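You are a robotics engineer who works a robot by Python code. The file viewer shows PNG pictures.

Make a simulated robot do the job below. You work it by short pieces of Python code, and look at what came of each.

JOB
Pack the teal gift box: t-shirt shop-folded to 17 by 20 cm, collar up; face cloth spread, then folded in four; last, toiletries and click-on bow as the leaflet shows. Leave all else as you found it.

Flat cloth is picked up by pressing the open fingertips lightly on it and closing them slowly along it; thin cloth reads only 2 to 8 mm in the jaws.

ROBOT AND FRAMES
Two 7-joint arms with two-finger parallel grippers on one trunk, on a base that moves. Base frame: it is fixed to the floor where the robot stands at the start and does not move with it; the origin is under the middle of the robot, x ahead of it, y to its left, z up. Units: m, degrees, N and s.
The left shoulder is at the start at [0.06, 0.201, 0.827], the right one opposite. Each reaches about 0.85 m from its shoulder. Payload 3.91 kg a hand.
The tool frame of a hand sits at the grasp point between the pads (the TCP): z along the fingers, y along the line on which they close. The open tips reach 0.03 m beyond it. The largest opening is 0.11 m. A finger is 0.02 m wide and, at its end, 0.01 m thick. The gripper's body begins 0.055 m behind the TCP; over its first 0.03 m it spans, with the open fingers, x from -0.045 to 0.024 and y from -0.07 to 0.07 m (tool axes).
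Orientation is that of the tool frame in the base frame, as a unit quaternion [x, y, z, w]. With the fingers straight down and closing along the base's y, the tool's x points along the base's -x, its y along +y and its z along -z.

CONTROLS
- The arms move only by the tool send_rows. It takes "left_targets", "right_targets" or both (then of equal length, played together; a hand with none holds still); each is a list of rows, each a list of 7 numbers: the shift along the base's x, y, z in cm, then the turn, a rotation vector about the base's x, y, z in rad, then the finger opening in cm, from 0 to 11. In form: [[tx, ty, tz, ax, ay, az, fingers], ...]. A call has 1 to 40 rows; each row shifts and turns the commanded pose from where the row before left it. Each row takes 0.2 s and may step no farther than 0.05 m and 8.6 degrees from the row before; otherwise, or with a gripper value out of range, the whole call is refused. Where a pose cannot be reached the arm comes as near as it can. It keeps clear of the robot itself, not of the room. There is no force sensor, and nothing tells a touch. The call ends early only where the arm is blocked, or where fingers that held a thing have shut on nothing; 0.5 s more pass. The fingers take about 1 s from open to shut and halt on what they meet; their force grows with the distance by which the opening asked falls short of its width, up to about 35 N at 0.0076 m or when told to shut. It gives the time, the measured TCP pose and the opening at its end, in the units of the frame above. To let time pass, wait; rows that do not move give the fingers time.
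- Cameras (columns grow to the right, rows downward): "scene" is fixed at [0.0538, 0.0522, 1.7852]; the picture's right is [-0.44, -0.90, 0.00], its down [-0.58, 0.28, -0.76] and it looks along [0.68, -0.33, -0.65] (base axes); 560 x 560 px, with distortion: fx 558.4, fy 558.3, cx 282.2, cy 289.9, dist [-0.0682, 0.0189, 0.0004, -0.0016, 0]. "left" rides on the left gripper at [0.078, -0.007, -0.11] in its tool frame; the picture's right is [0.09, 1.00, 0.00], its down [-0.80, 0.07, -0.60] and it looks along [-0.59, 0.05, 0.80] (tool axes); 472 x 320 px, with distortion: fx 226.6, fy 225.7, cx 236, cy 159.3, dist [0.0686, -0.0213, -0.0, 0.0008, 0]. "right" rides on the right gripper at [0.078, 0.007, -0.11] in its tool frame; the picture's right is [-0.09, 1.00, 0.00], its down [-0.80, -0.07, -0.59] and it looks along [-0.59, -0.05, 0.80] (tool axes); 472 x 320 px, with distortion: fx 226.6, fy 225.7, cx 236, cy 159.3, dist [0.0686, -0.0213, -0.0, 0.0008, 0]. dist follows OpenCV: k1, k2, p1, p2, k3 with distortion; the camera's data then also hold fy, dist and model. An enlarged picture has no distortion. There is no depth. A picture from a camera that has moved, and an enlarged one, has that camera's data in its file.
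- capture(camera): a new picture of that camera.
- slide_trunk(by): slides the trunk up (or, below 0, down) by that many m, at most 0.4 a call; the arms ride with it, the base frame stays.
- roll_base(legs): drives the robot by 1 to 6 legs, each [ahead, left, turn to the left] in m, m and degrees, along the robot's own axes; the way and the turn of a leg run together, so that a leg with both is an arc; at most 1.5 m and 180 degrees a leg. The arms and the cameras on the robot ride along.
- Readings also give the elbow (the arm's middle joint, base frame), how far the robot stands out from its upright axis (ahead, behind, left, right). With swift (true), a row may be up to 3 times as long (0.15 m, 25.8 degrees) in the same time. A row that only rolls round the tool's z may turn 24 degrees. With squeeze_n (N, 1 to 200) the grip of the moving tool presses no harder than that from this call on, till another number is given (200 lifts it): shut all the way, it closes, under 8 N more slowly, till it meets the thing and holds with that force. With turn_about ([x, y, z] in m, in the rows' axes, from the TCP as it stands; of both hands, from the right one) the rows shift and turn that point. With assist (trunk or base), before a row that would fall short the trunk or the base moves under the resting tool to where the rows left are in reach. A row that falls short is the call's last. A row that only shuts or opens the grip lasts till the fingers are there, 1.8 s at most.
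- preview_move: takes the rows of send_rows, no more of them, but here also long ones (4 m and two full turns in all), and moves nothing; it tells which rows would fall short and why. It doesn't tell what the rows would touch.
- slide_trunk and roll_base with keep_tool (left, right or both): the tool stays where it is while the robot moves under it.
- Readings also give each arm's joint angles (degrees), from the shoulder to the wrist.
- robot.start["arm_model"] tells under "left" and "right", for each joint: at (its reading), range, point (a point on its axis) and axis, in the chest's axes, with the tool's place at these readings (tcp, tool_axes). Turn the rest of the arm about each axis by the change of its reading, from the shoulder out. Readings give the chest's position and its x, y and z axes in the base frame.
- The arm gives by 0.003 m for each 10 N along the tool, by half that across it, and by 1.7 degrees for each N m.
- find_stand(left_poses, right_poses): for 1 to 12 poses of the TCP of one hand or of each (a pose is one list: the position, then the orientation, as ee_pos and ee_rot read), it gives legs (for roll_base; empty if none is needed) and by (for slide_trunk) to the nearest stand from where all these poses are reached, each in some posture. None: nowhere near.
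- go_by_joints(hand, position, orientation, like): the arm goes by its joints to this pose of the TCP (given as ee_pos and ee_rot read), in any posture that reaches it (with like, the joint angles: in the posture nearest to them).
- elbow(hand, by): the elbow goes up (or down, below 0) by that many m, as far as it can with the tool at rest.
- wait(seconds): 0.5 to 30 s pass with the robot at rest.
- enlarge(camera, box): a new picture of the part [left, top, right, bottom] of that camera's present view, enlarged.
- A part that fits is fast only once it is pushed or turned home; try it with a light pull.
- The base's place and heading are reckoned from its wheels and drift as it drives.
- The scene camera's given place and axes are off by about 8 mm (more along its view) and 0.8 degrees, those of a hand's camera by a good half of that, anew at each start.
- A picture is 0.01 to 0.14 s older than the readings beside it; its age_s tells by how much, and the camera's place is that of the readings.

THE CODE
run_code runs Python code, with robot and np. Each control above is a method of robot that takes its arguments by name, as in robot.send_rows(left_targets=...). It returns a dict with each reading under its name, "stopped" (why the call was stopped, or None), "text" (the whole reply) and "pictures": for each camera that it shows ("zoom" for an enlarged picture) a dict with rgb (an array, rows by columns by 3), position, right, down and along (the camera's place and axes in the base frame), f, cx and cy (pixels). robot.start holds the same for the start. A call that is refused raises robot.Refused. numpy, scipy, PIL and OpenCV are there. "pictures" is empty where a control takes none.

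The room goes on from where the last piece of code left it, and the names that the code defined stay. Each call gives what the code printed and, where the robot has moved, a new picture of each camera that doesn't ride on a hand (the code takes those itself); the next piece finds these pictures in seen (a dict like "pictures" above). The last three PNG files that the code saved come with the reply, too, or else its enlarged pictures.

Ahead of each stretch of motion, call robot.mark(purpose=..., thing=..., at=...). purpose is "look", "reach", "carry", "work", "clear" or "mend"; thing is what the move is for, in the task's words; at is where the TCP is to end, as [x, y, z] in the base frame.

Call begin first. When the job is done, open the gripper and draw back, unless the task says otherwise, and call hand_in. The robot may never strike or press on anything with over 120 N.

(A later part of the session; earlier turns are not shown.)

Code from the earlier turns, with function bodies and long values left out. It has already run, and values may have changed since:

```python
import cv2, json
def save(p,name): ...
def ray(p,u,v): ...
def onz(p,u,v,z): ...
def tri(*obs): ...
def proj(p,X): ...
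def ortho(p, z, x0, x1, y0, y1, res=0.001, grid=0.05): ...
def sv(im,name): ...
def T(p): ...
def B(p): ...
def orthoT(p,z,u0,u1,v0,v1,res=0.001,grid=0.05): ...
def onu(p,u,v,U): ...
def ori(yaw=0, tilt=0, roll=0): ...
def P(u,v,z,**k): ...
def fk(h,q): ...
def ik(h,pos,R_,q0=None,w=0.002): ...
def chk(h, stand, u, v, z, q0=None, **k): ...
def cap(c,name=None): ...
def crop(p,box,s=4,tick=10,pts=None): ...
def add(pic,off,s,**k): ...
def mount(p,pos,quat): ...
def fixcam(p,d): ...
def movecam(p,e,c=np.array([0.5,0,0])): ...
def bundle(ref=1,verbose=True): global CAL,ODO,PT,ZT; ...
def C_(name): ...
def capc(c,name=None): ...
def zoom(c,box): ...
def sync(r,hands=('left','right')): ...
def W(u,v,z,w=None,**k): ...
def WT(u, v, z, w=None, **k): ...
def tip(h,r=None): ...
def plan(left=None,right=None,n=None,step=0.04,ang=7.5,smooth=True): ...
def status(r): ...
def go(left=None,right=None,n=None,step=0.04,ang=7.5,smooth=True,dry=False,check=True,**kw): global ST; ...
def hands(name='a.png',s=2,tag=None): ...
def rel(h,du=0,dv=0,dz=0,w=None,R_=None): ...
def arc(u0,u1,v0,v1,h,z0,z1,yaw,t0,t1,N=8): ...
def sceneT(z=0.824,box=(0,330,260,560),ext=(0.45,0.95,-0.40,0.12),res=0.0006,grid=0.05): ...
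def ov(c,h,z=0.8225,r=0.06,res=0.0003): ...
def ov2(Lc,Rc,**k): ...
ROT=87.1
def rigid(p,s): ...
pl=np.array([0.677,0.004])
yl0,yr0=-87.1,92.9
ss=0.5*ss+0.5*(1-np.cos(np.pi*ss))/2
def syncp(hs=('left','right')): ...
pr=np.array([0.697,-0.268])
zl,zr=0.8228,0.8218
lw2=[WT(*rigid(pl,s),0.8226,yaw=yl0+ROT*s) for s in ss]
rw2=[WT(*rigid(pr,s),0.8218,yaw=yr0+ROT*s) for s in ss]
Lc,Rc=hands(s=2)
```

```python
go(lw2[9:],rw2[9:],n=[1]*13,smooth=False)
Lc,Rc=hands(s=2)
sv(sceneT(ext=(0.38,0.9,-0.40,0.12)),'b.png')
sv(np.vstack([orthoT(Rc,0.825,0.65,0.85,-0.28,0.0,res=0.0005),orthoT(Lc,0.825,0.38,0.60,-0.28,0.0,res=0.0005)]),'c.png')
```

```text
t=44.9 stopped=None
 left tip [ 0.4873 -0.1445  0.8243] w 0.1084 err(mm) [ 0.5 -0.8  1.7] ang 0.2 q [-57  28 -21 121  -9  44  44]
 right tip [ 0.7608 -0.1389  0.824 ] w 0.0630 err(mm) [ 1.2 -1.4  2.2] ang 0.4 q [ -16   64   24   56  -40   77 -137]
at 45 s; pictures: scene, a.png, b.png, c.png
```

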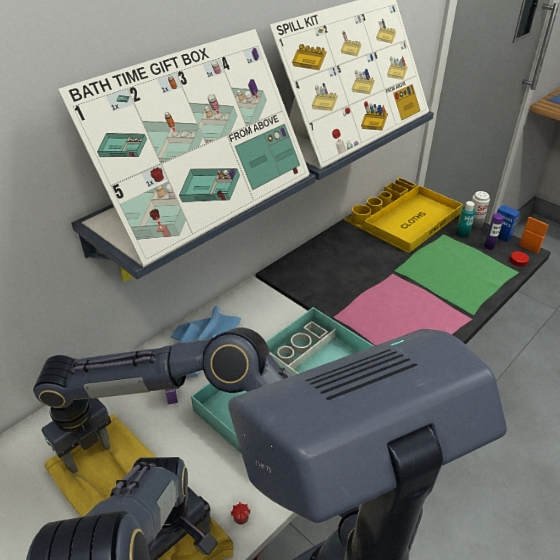

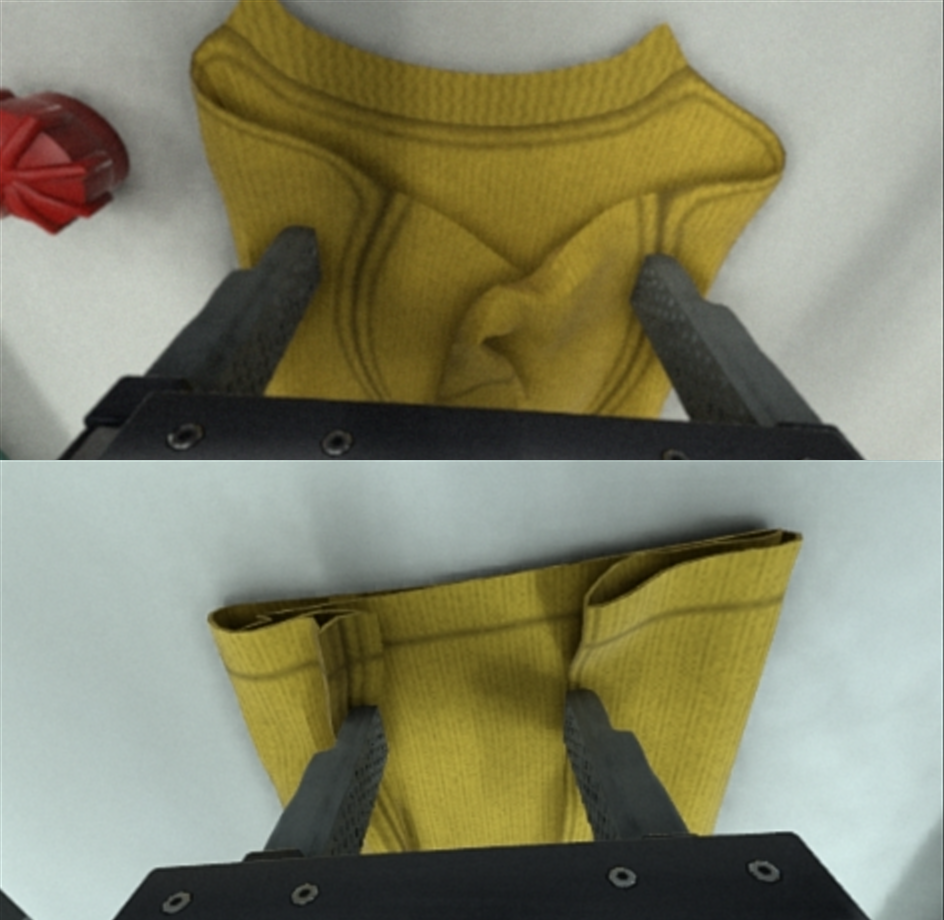

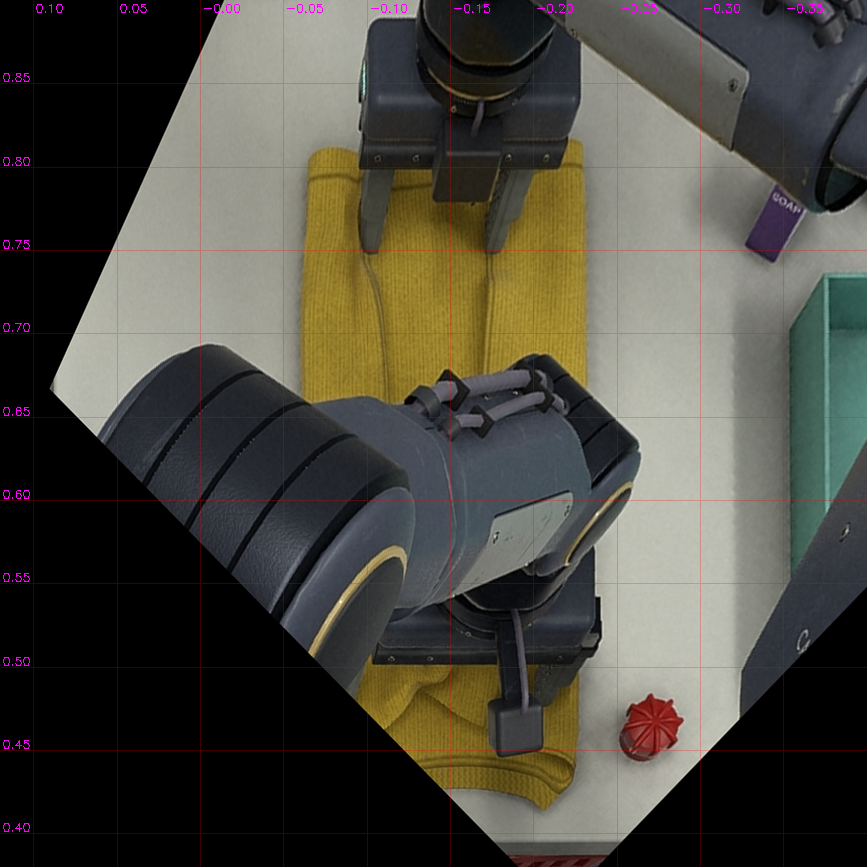

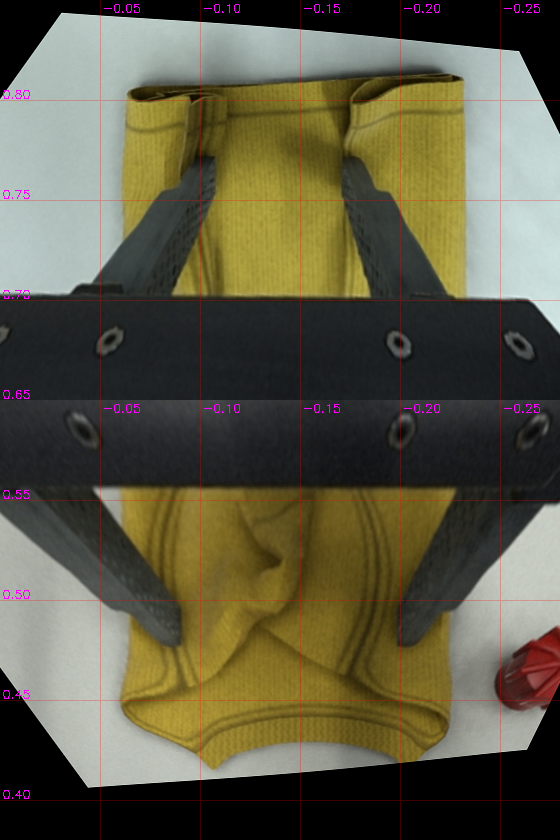

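```python
lw=[WT(0.4868,-0.1437,0.845,10.8,yaw=0),WT(0.478,-0.105,0.875,6,yaw=-45),WT(0.466,-0.079,0.872,3.5,yaw=-90),WT(0.466,-0.079,0.858,3.5,yaw=-90)]
rw=[WT(0.7596,-0.1375,0.845,6.3,yaw=180),WT(0.66,-0.205,0.885,4.5,yaw=140),WT(0.50,-0.215,0.88,3.5,yaw=98),WT(0.454,-0.211,0.858,3.5,yaw=90)]
go(lw,rw,dry=True)
robot.mark(purpose='reach',thing='t-shirt',at=list(lw[-1][0]))
go(lw,rw,n=[2,6,6,2])
Lc,Rc=hands(s=2.7)
sv(ov2(Lc,Rc,z=0.824,res=0.0002),'b.png')
```

```text
15 rows; every row is in reach
t=48.6 stopped=None
 left tip [ 0.4662 -0.0789  0.8581] w 0.0349 err(mm) [ 0.1 -0.   0.1] ang 0.3 q [-41  12  -7 128 -19  53 -43]
 right tip [ 0.4536 -0.2117  0.8579] w 0.0351 err(mm) [-0.3 -0.6 -0.1] ang 0.2 q [-30  18  15 126 -23  54 -29]
at 49 s; pictures: scene, a.png, b.png
```

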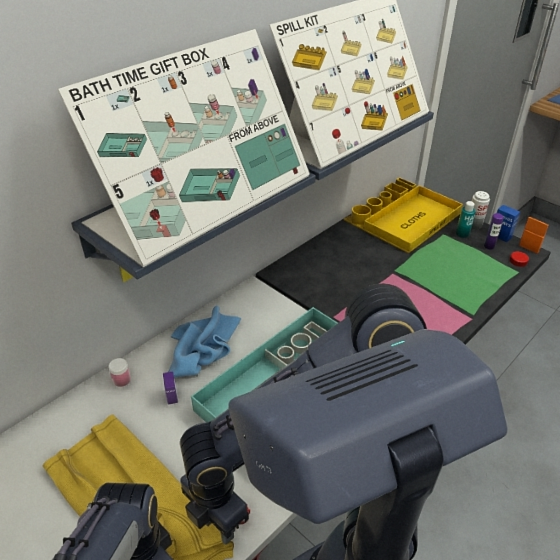

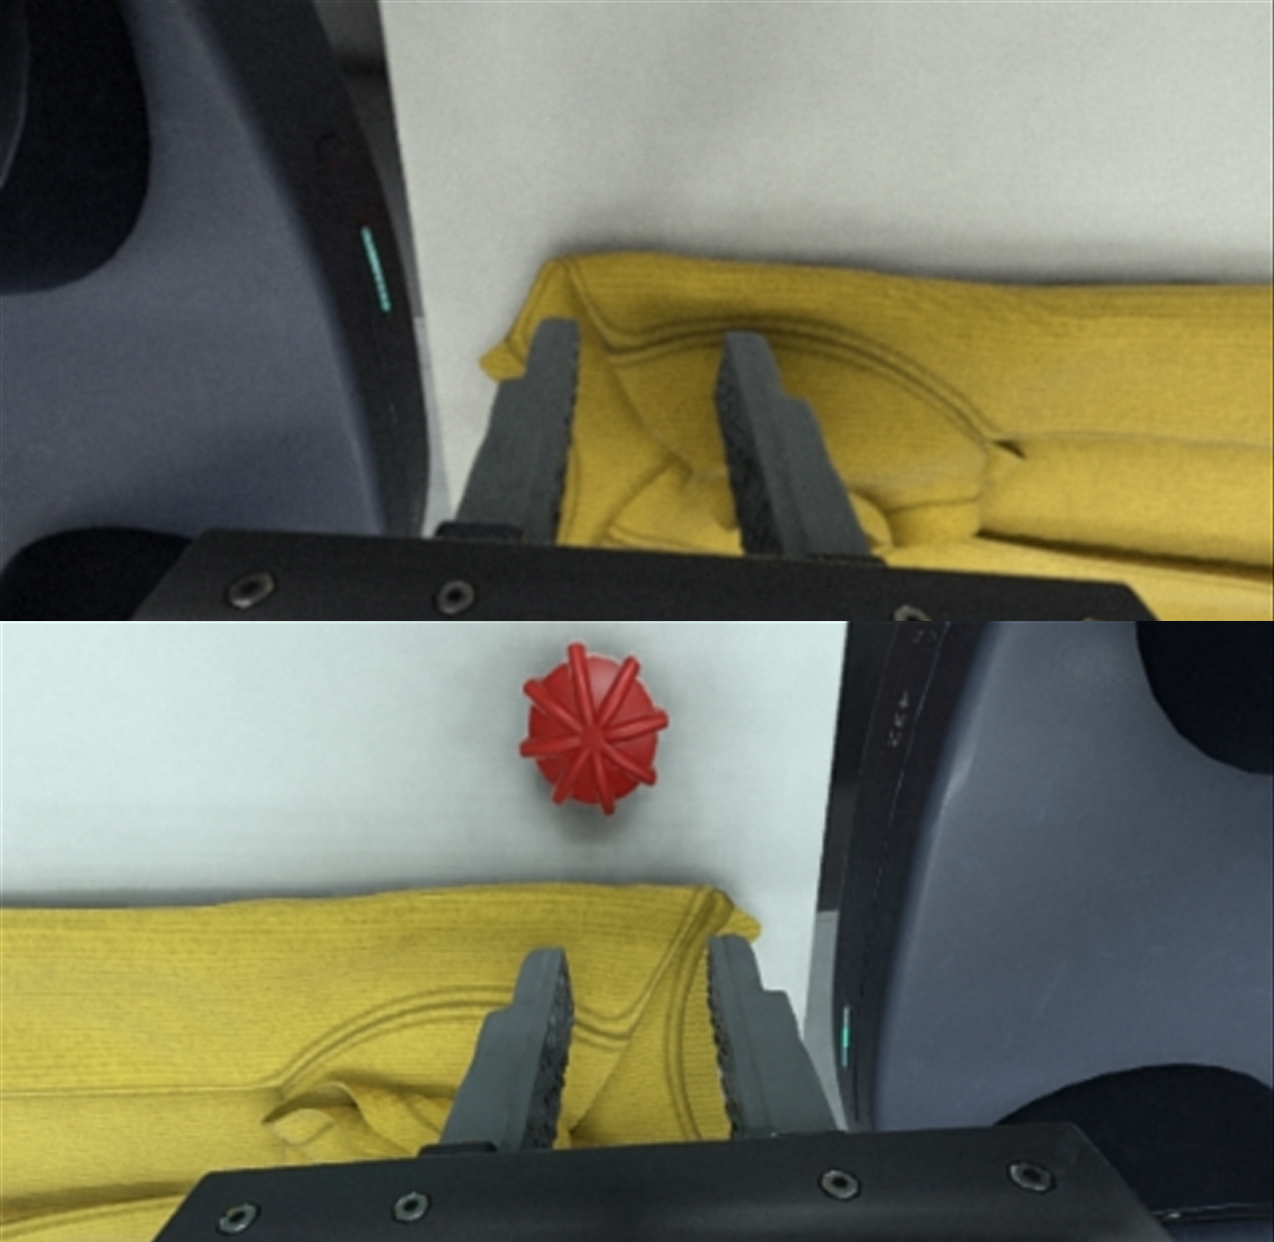

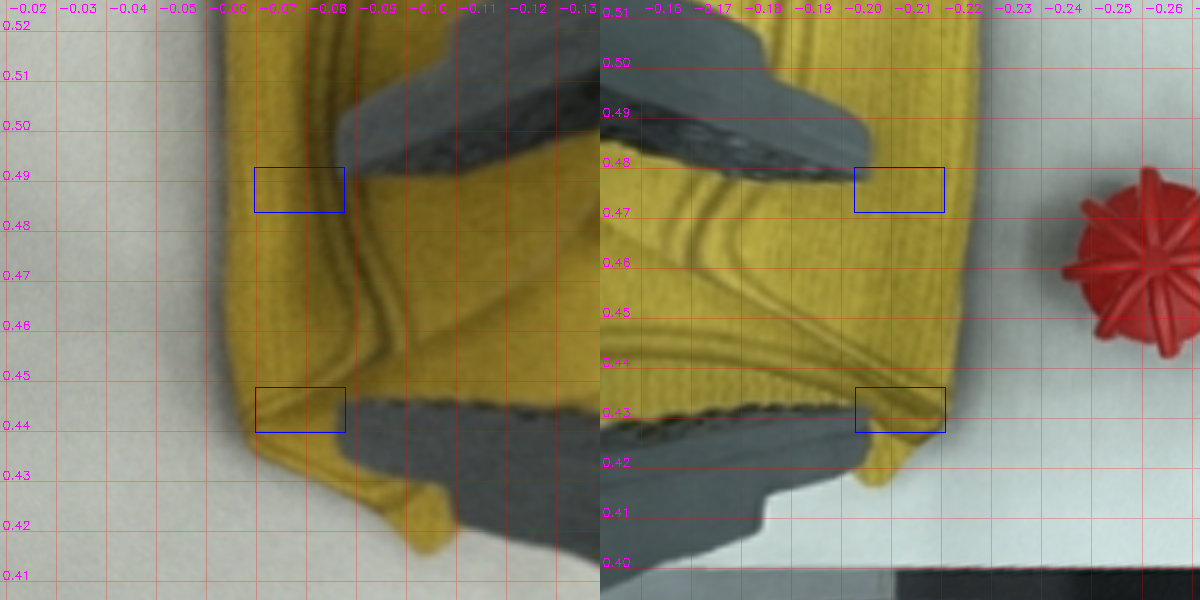

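```python
def pinch(spec,w0,zc,wend=0.9,first=2):
    # spec: hand -> (centre uv, shift direction uv (or 0), yaw kwargs)
    ws=list(np.arange(w0-0.45,wend+0.2,-0.45));out={}
    for h,(c,dirv,k) in spec.items():
        c=np.array(c,float);dirv=np.array(dirv,float);z=zc[h] if isinstance(zc,dict) else zc
        L_=[WT(*c,z+0.006,w0,**k),WT(*c,z,w0,**k),WT(*c,z,w0,**k)]
        for w in ws: L_.append(WT(*(c+dirv*(w0-w-0.15)/200),z,w,**k))
        e=c+dirv*(w0-wend)/200
        L_+=[WT(*e,z+0.0003,0.4,**k),WT(*e,z+0.0006,0,**k),WT(*e,z+0.0006,0,**k),WT(*e,z+0.0006,0,**k)]
        out[h]=L_
    m=len(L_)
    return go(out.get('left'),out.get('right'),n=[first]+[1]*(m-1),smooth=False)
robot.mark(purpose='reach',thing='t-shirt',at=list(W(0.479,-0.079,0.852)[0]))
pinch({'left':((0.467,-0.079),(1,0),dict(yaw=-90)),'right':((0.456,-0.210),(1,0),dict(yaw=90))},3.5,0.8208)
Lc,Rc=hands(s=2.7)
sv(sceneT(ext=(0.38,0.9,-0.40,0.12)),'b.png')
```

```text
t=56.1 stopped=None
 left tip [ 0.4795 -0.0793  0.824 ] w 0.0055 err(mm) [-0.5 -0.2  2.6] ang 0.3 q [-38  19  -8 129 -21  45 -44]
 right tip [ 0.4683 -0.2099  0.8242] w 0.0049 err(mm) [-0.8  0.1  2.8] ang 0.2 q [-29  24  12 126 -28  48 -27]
at 56 s; pictures: scene, a.png, b.png
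```

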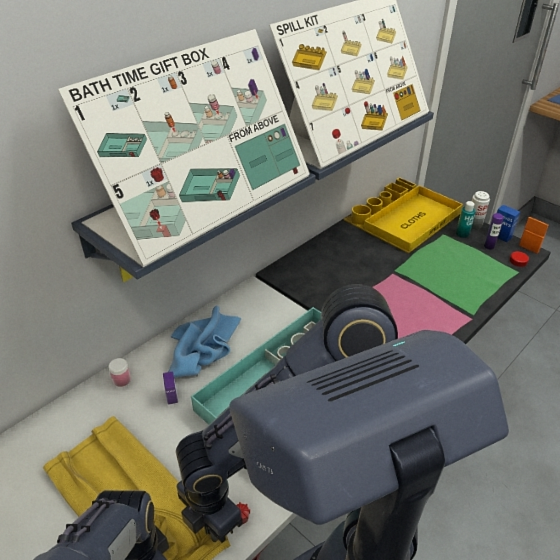

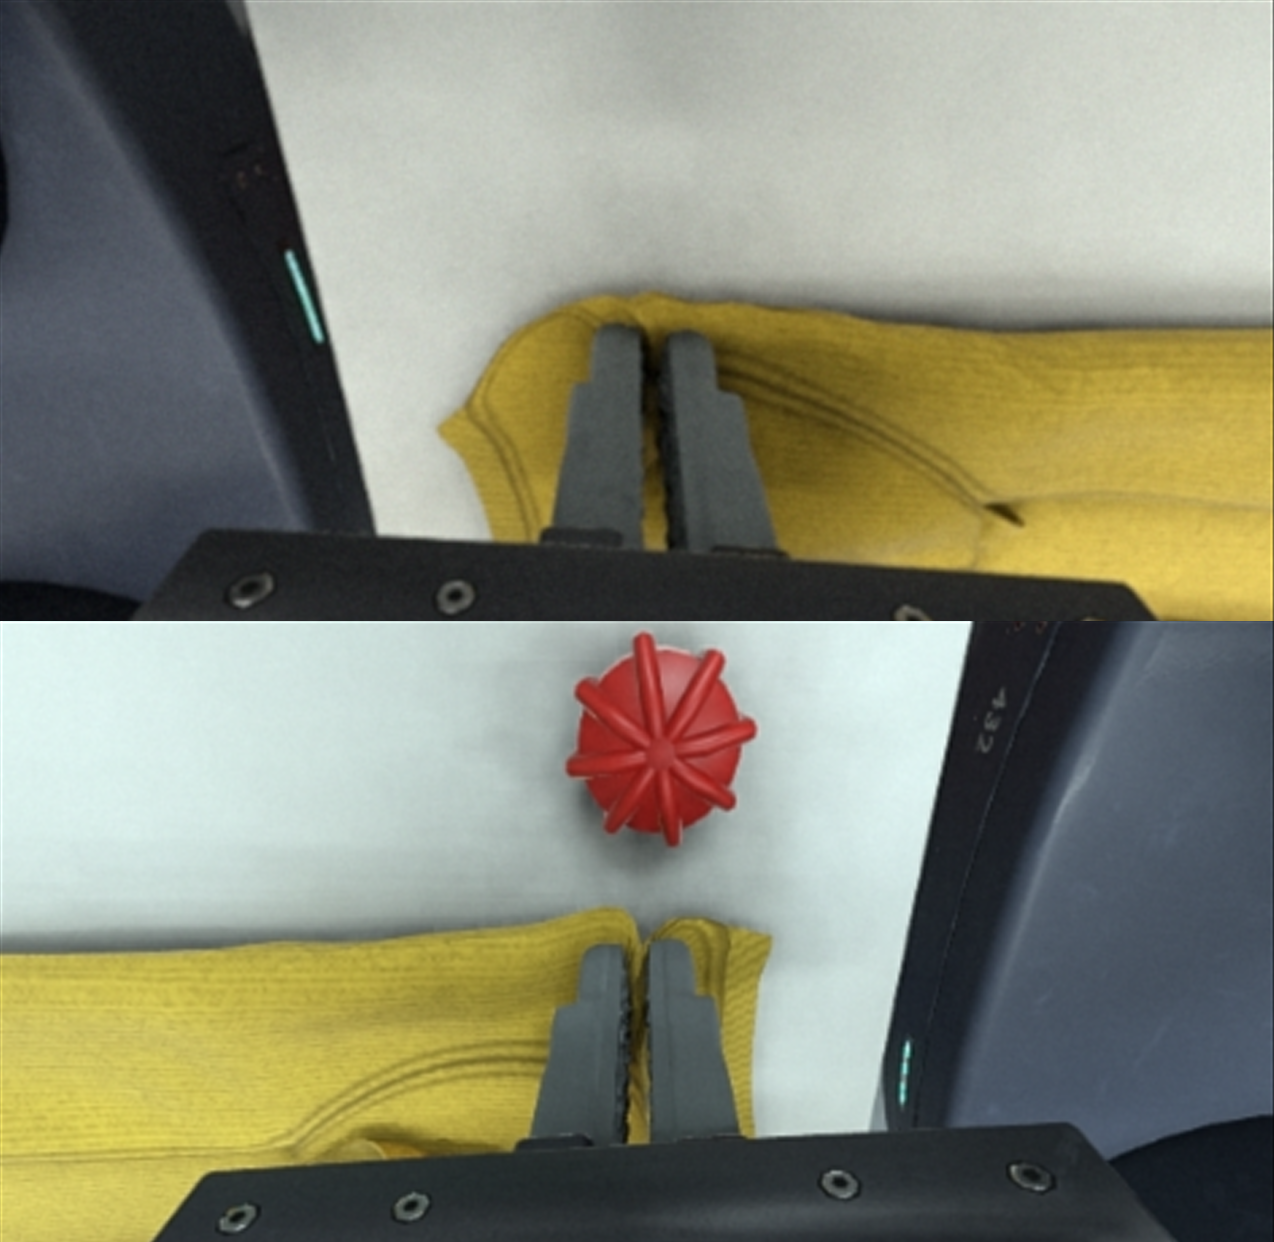

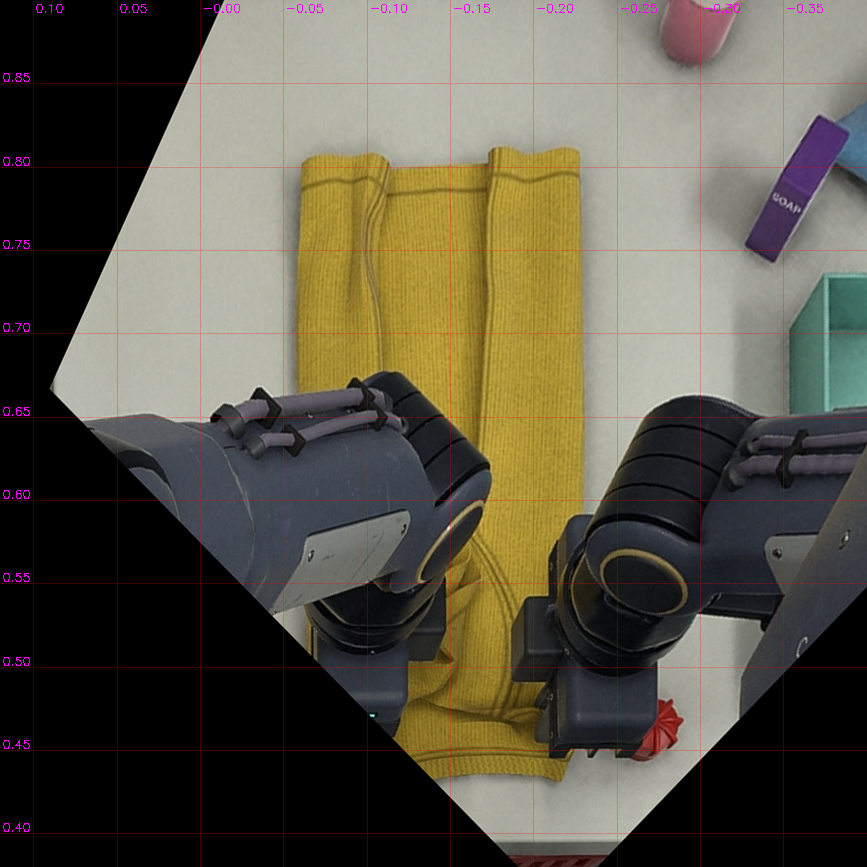

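```python
a=robot.enlarge(camera='left',box=[150,85,330,207])['pictures']['zoom']['rgb'];b=robot.enlarge(camera='right',box=[170,85,310,180])['pictures']['zoom']['rgb']
sv(cv2.resize(np.vstack([a[:319],b[:319]]).astype(np.uint8),None,fx=2,fy=2,interpolation=cv2.INTER_CUBIC),'a.png')
sv(ov2(Lc,Rc,z=0.824,res=0.0002),'b.png')
save(robot.enlarge(camera='scene',box=[130,470,260,560])['pictures']['zoom'],'c.png')
```

```text
at 56 s; pictures: a.png, b.png, c.png
```

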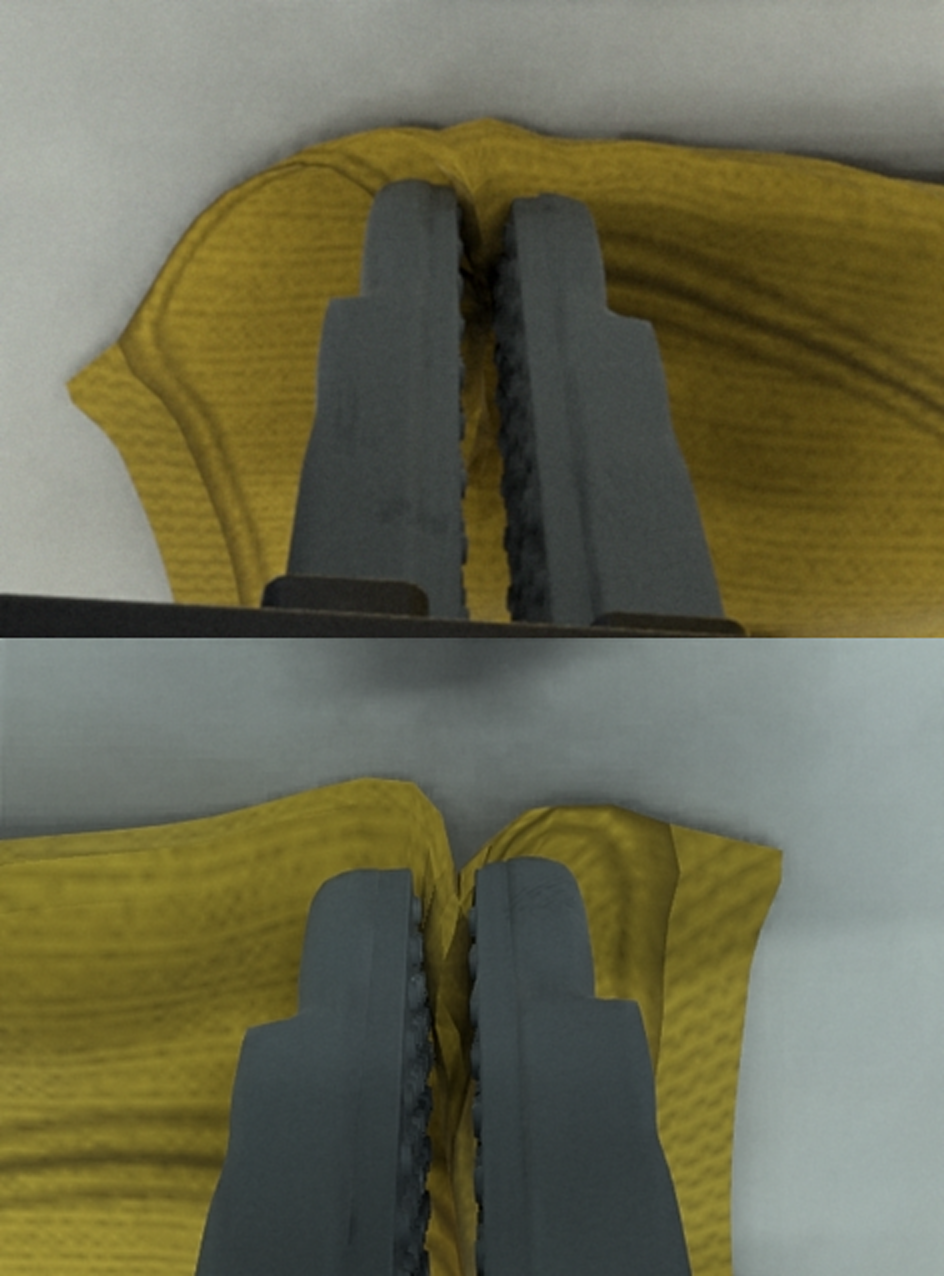

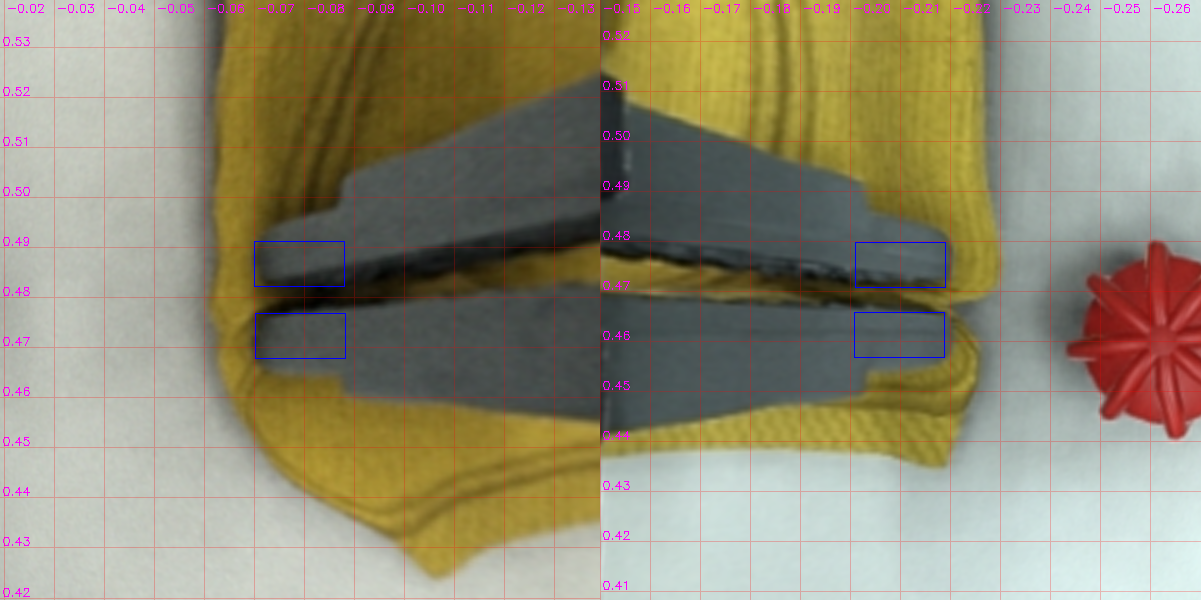

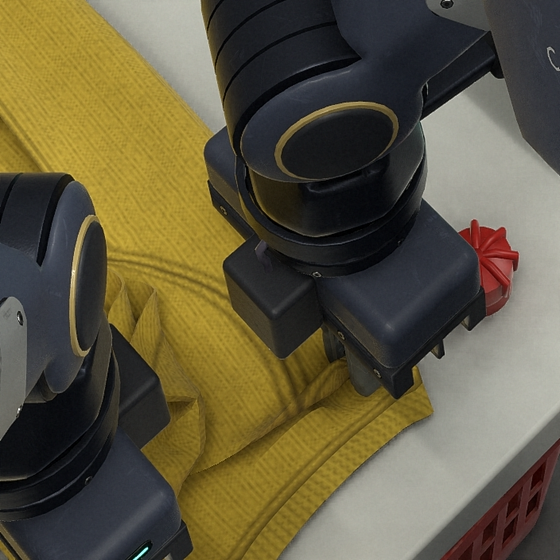

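```python
path=[(0.484,0.846,0),(0.505,0.873,-3),(0.55,0.894,-8),(0.62,0.902,-14),(0.68,0.902,-16),(0.725,0.896,-15),(0.745,0.875,-13),(0.758,0.856,-12),(0.764,0.844,-12)]
lw=[WT(u,-0.078,z,yaw=-90,tilt=t) for u,z,t in path]
rw=[WT(u-0.011+0.022*(u-0.48)/0.284,-0.211-0.002*(u-0.48)/0.284,z,yaw=90,tilt=t) for u,z,t in path]
go(lw,rw,n=[2,2,2,2,2,2,1,1,1],dry=True)
robot.mark(purpose='work',thing='t-shirt',at=list(lw[-1][0]))
go(lw[:5],rw[:5],n=[2,2,2,2,2])
Lc,Rc=hands(s=2.7)
save(robot.enlarge(camera='scene',box=[20,380,240,560])['pictures']['zoom'],'b.png')
```

```text
15 rows; every row is in reach
t=58.6 stopped=None
 left tip [ 0.6804 -0.0789  0.9016] w 0.0050 err(mm) [ 0.5 -0.8 -0.4] ang 0.2 q [-23  45  -9  67  -8  90 -70]
 right tip [ 0.6839 -0.2135  0.9017] w 0.0045 err(mm) [-0.5 -1.1 -0.3] ang 0.2 q [-16  49  11  62 -18  92 -58]
at 59 s; pictures: scene, a.png, b.png
```

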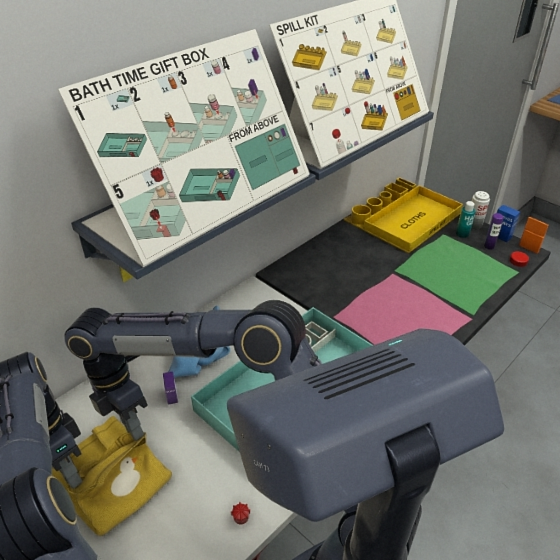

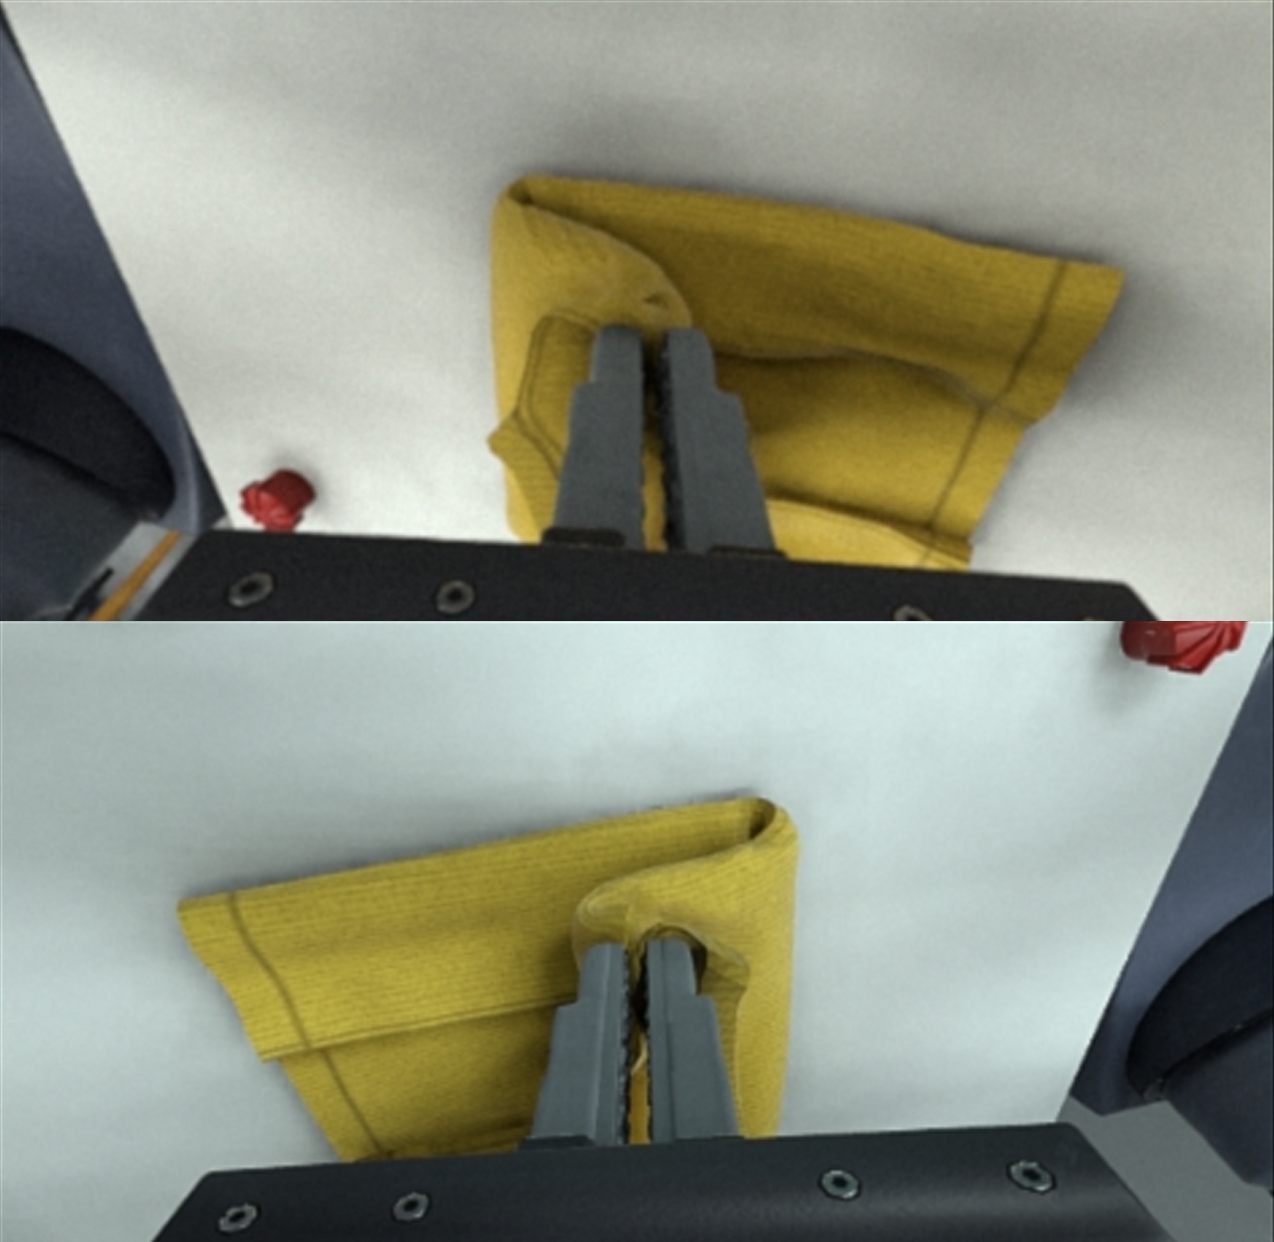

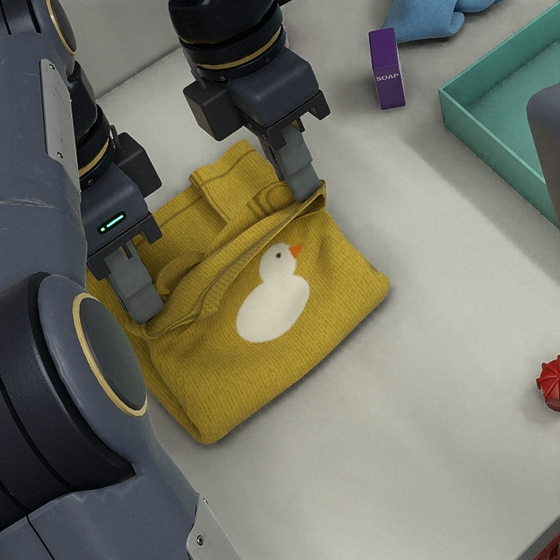

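```python
for n,u,v,z in[('crease',500,195,0.832),('crease mid',492,330,0.832),('hem corner',1124,272,0.825),('hem mid',1000,480,0.822)]:print('L',n,T(onz(Lc,u/2.7,v/2.7,z)))
for n,u,v,z in[('crease',795,825,0.832),('crease mid',792,1000,0.832),('hem corner',179,905,0.825),('hem mid',310,1110,0.822)]:print('R',n,T(onz(Rc,u/2.7,v/2.7-230,z)))
sv(sceneT(z=0.828,ext=(0.5,0.9,-0.32,0.02),res=0.0005),'a.png')
```

```text
L crease [ 0.6065 -0.0681  0.832 ]
L crease mid [ 0.6   -0.122  0.832]
L hem corner [ 0.801  -0.0614  0.825 ]
L hem mid [ 0.8031 -0.1442  0.822 ]
R crease [ 0.604  -0.2209  0.832 ]
R crease mid [ 0.599 -0.145  0.832]
R hem corner [ 0.8058 -0.2265  0.825 ]
R hem mid [ 0.8024 -0.1394  0.822 ]
at 59 s; pictures: a.png
```

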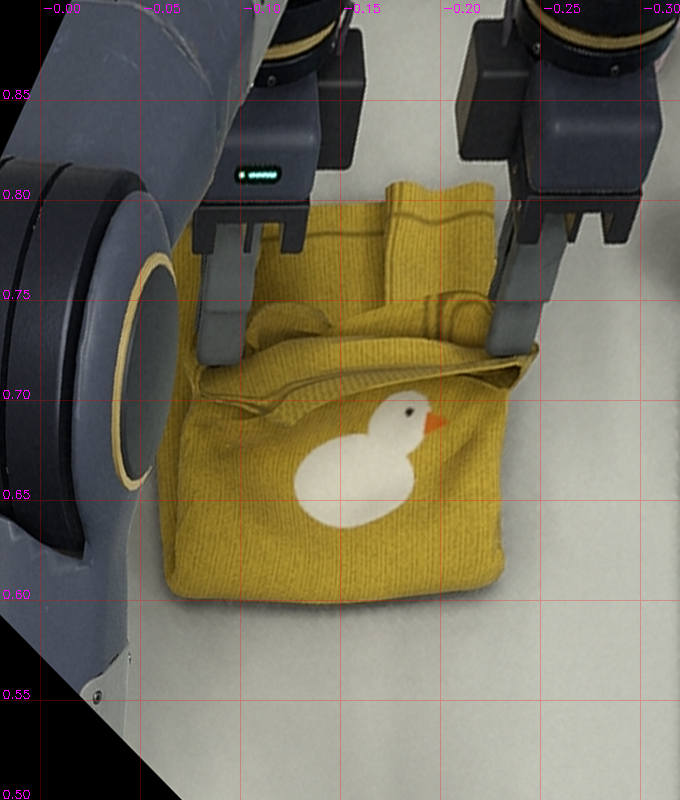

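```python
path=[(0.712,0.897,-16),(0.733,0.876,-16),(0.746,0.857,-16),(0.753,0.846,-16)]
lw=[WT(u,-0.078,z,yaw=-90,tilt=t) for u,z,t in path]
rw=[WT(u+0.008,-0.213,z,yaw=90,tilt=t) for u,z,t in path]
lw+=[WT(0.754,-0.078,0.848,2.4,yaw=-90,tilt=-16),WT(0.754,-0.078,0.849,2.4,yaw=-90,tilt=-16),WT(0.758,-0.078,0.885,2.8,yaw=-90,tilt=-12),WT(0.68,-0.078,0.905,4.0,yaw=-90,tilt=0)]
rw+=[WT(0.762,-0.213,0.848,2.4,yaw=90,tilt=-16),WT(0.762,-0.213,0.849,2.4,yaw=90,tilt=-16),WT(0.766,-0.213,0.885,2.8,yaw=90,tilt=-12),WT(0.68,-0.213,0.905,4.0,yaw=90,tilt=0)]
go(lw[:4],rw[:4],n=[2,1,1,2])
robot.mark(purpose='clear',thing='t-shirt',at=list(lw[-1][0]))
go(lw[4:],rw[4:],n=[2,1,2,3])
Lc,Rc=hands(s=2.7)
save(robot.enlarge(camera='scene',box=[20,380,240,560])['pictures']['zoom'],'b.png')
sv(np.hstack([orthoT(Lc,0.83,0.55,0.85,-0.28,0.0,res=0.0005),orthoT(Rc,0.83,0.55,0.85,-0.28,0.0,res=0.0005)]),'c.png')
```

```text
t=60.9 stopped=None
 left tip [ 0.7534 -0.0787  0.8458] w 0.0050 err(mm) [ 0.5 -0.7 -0.2] ang 0.2 q [-18  61  -9  46  -8  93 -74]
 right tip [ 0.7614 -0.2136  0.8462] w 0.0046 err(mm) [ 0.4 -0.6  0.2] ang 0.2 q [-15  66   9  39 -21  98 -65]
t=63.1 stopped=None
 left tip [ 0.6803 -0.079   0.9041] w 0.0400 err(mm) [ 0.3 -1.  -0.9] ang 0.1 q [-29  35 -12  83 -13  70 -66]
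 right tip [ 0.6793 -0.2141  0.9046] w 0.0396 err(mm) [-0.8 -1.  -0.4] ang 0.2 q [-20  38   9  80 -25  73 -53]
at 63 s; pictures: scene, a.png, b.png, c.png
```

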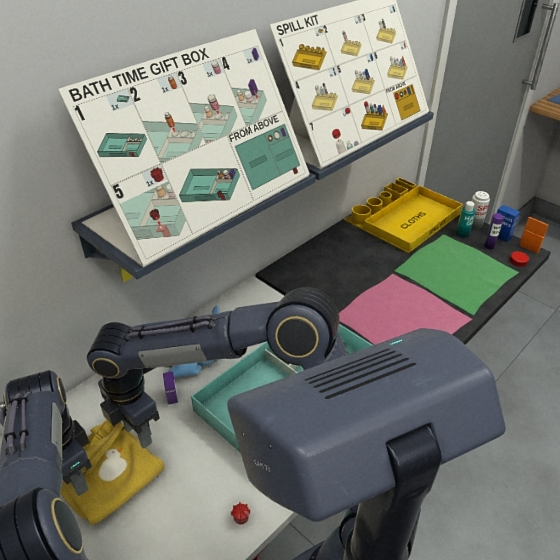

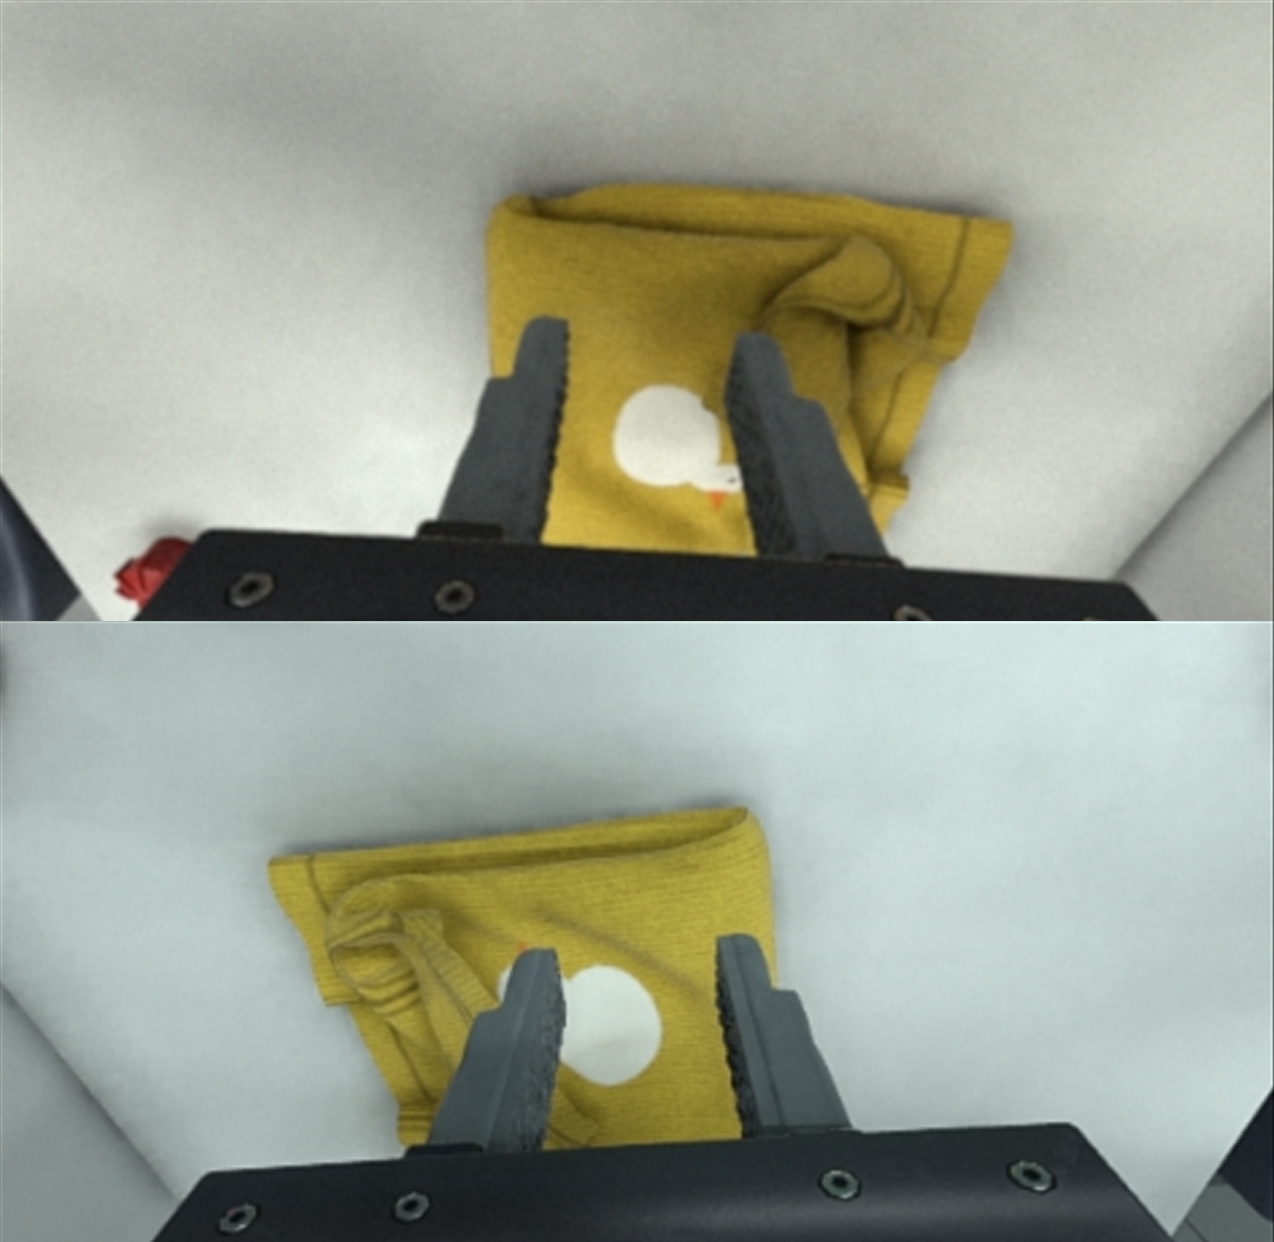

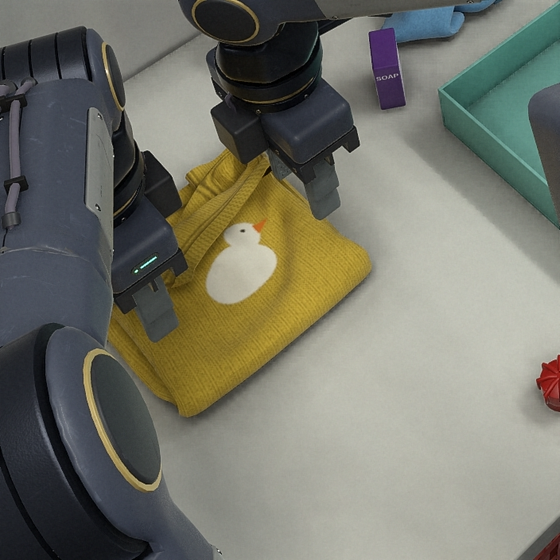

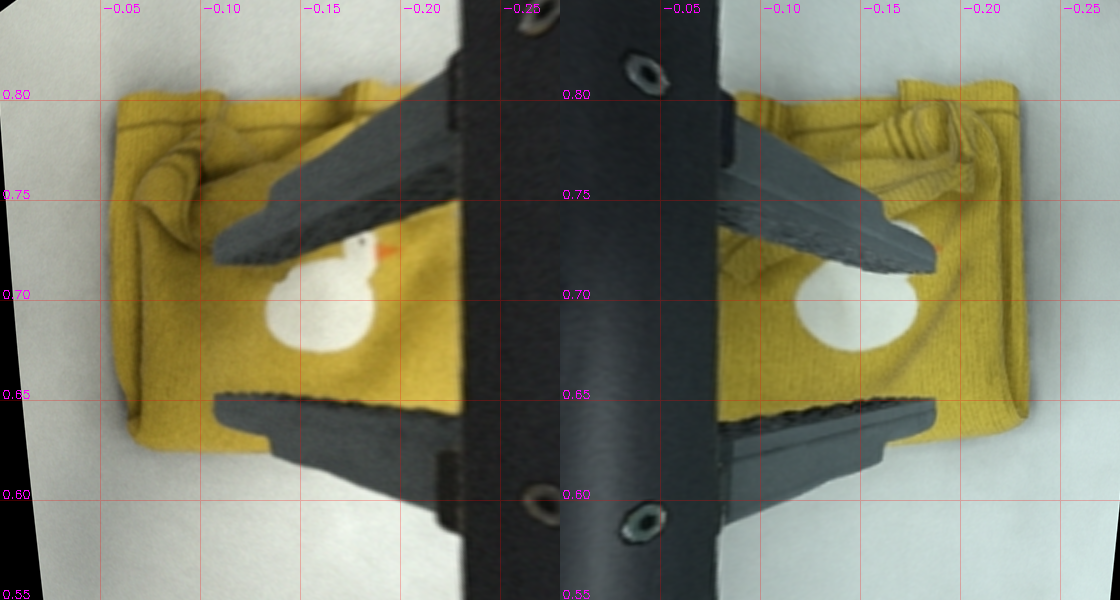

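```python
syncp()
lw=[WT(0.652,-0.083,0.865,3.5,yaw=-90),WT(0.648,-0.083,0.838,3.5,yaw=-90),WT(0.648,-0.083,0.8258,3.5,yaw=-90)]
rw=[WT(0.660,-0.212,0.865,3.5,yaw=90),WT(0.657,-0.212,0.838,3.5,yaw=90),WT(0.657,-0.212,0.8258,3.5,yaw=90)]
robot.mark(purpose='reach',thing='t-shirt',at=list(lw[-1][0]))
go(lw,rw,n=[3,2,2])
Lc,Rc=hands(s=2.7)
sv(ov2(Lc,Rc,z=0.828,res=0.0002),'b.png')
```

```text
t=65.3 stopped=None
 left tip [ 0.648  -0.0829  0.8288] w 0.0342 err(mm) [-0.  0.  3.] ang 0.1 q [-28  37 -12  96 -15  55 -63]
 right tip [ 0.657  -0.2116  0.8284] w 0.0349 err(mm) [-0.1  0.5  2.6] ang 0.2 q [-19  41   8  91 -27  60 -49]
at 66 s; pictures: scene, a.png, b.png
```

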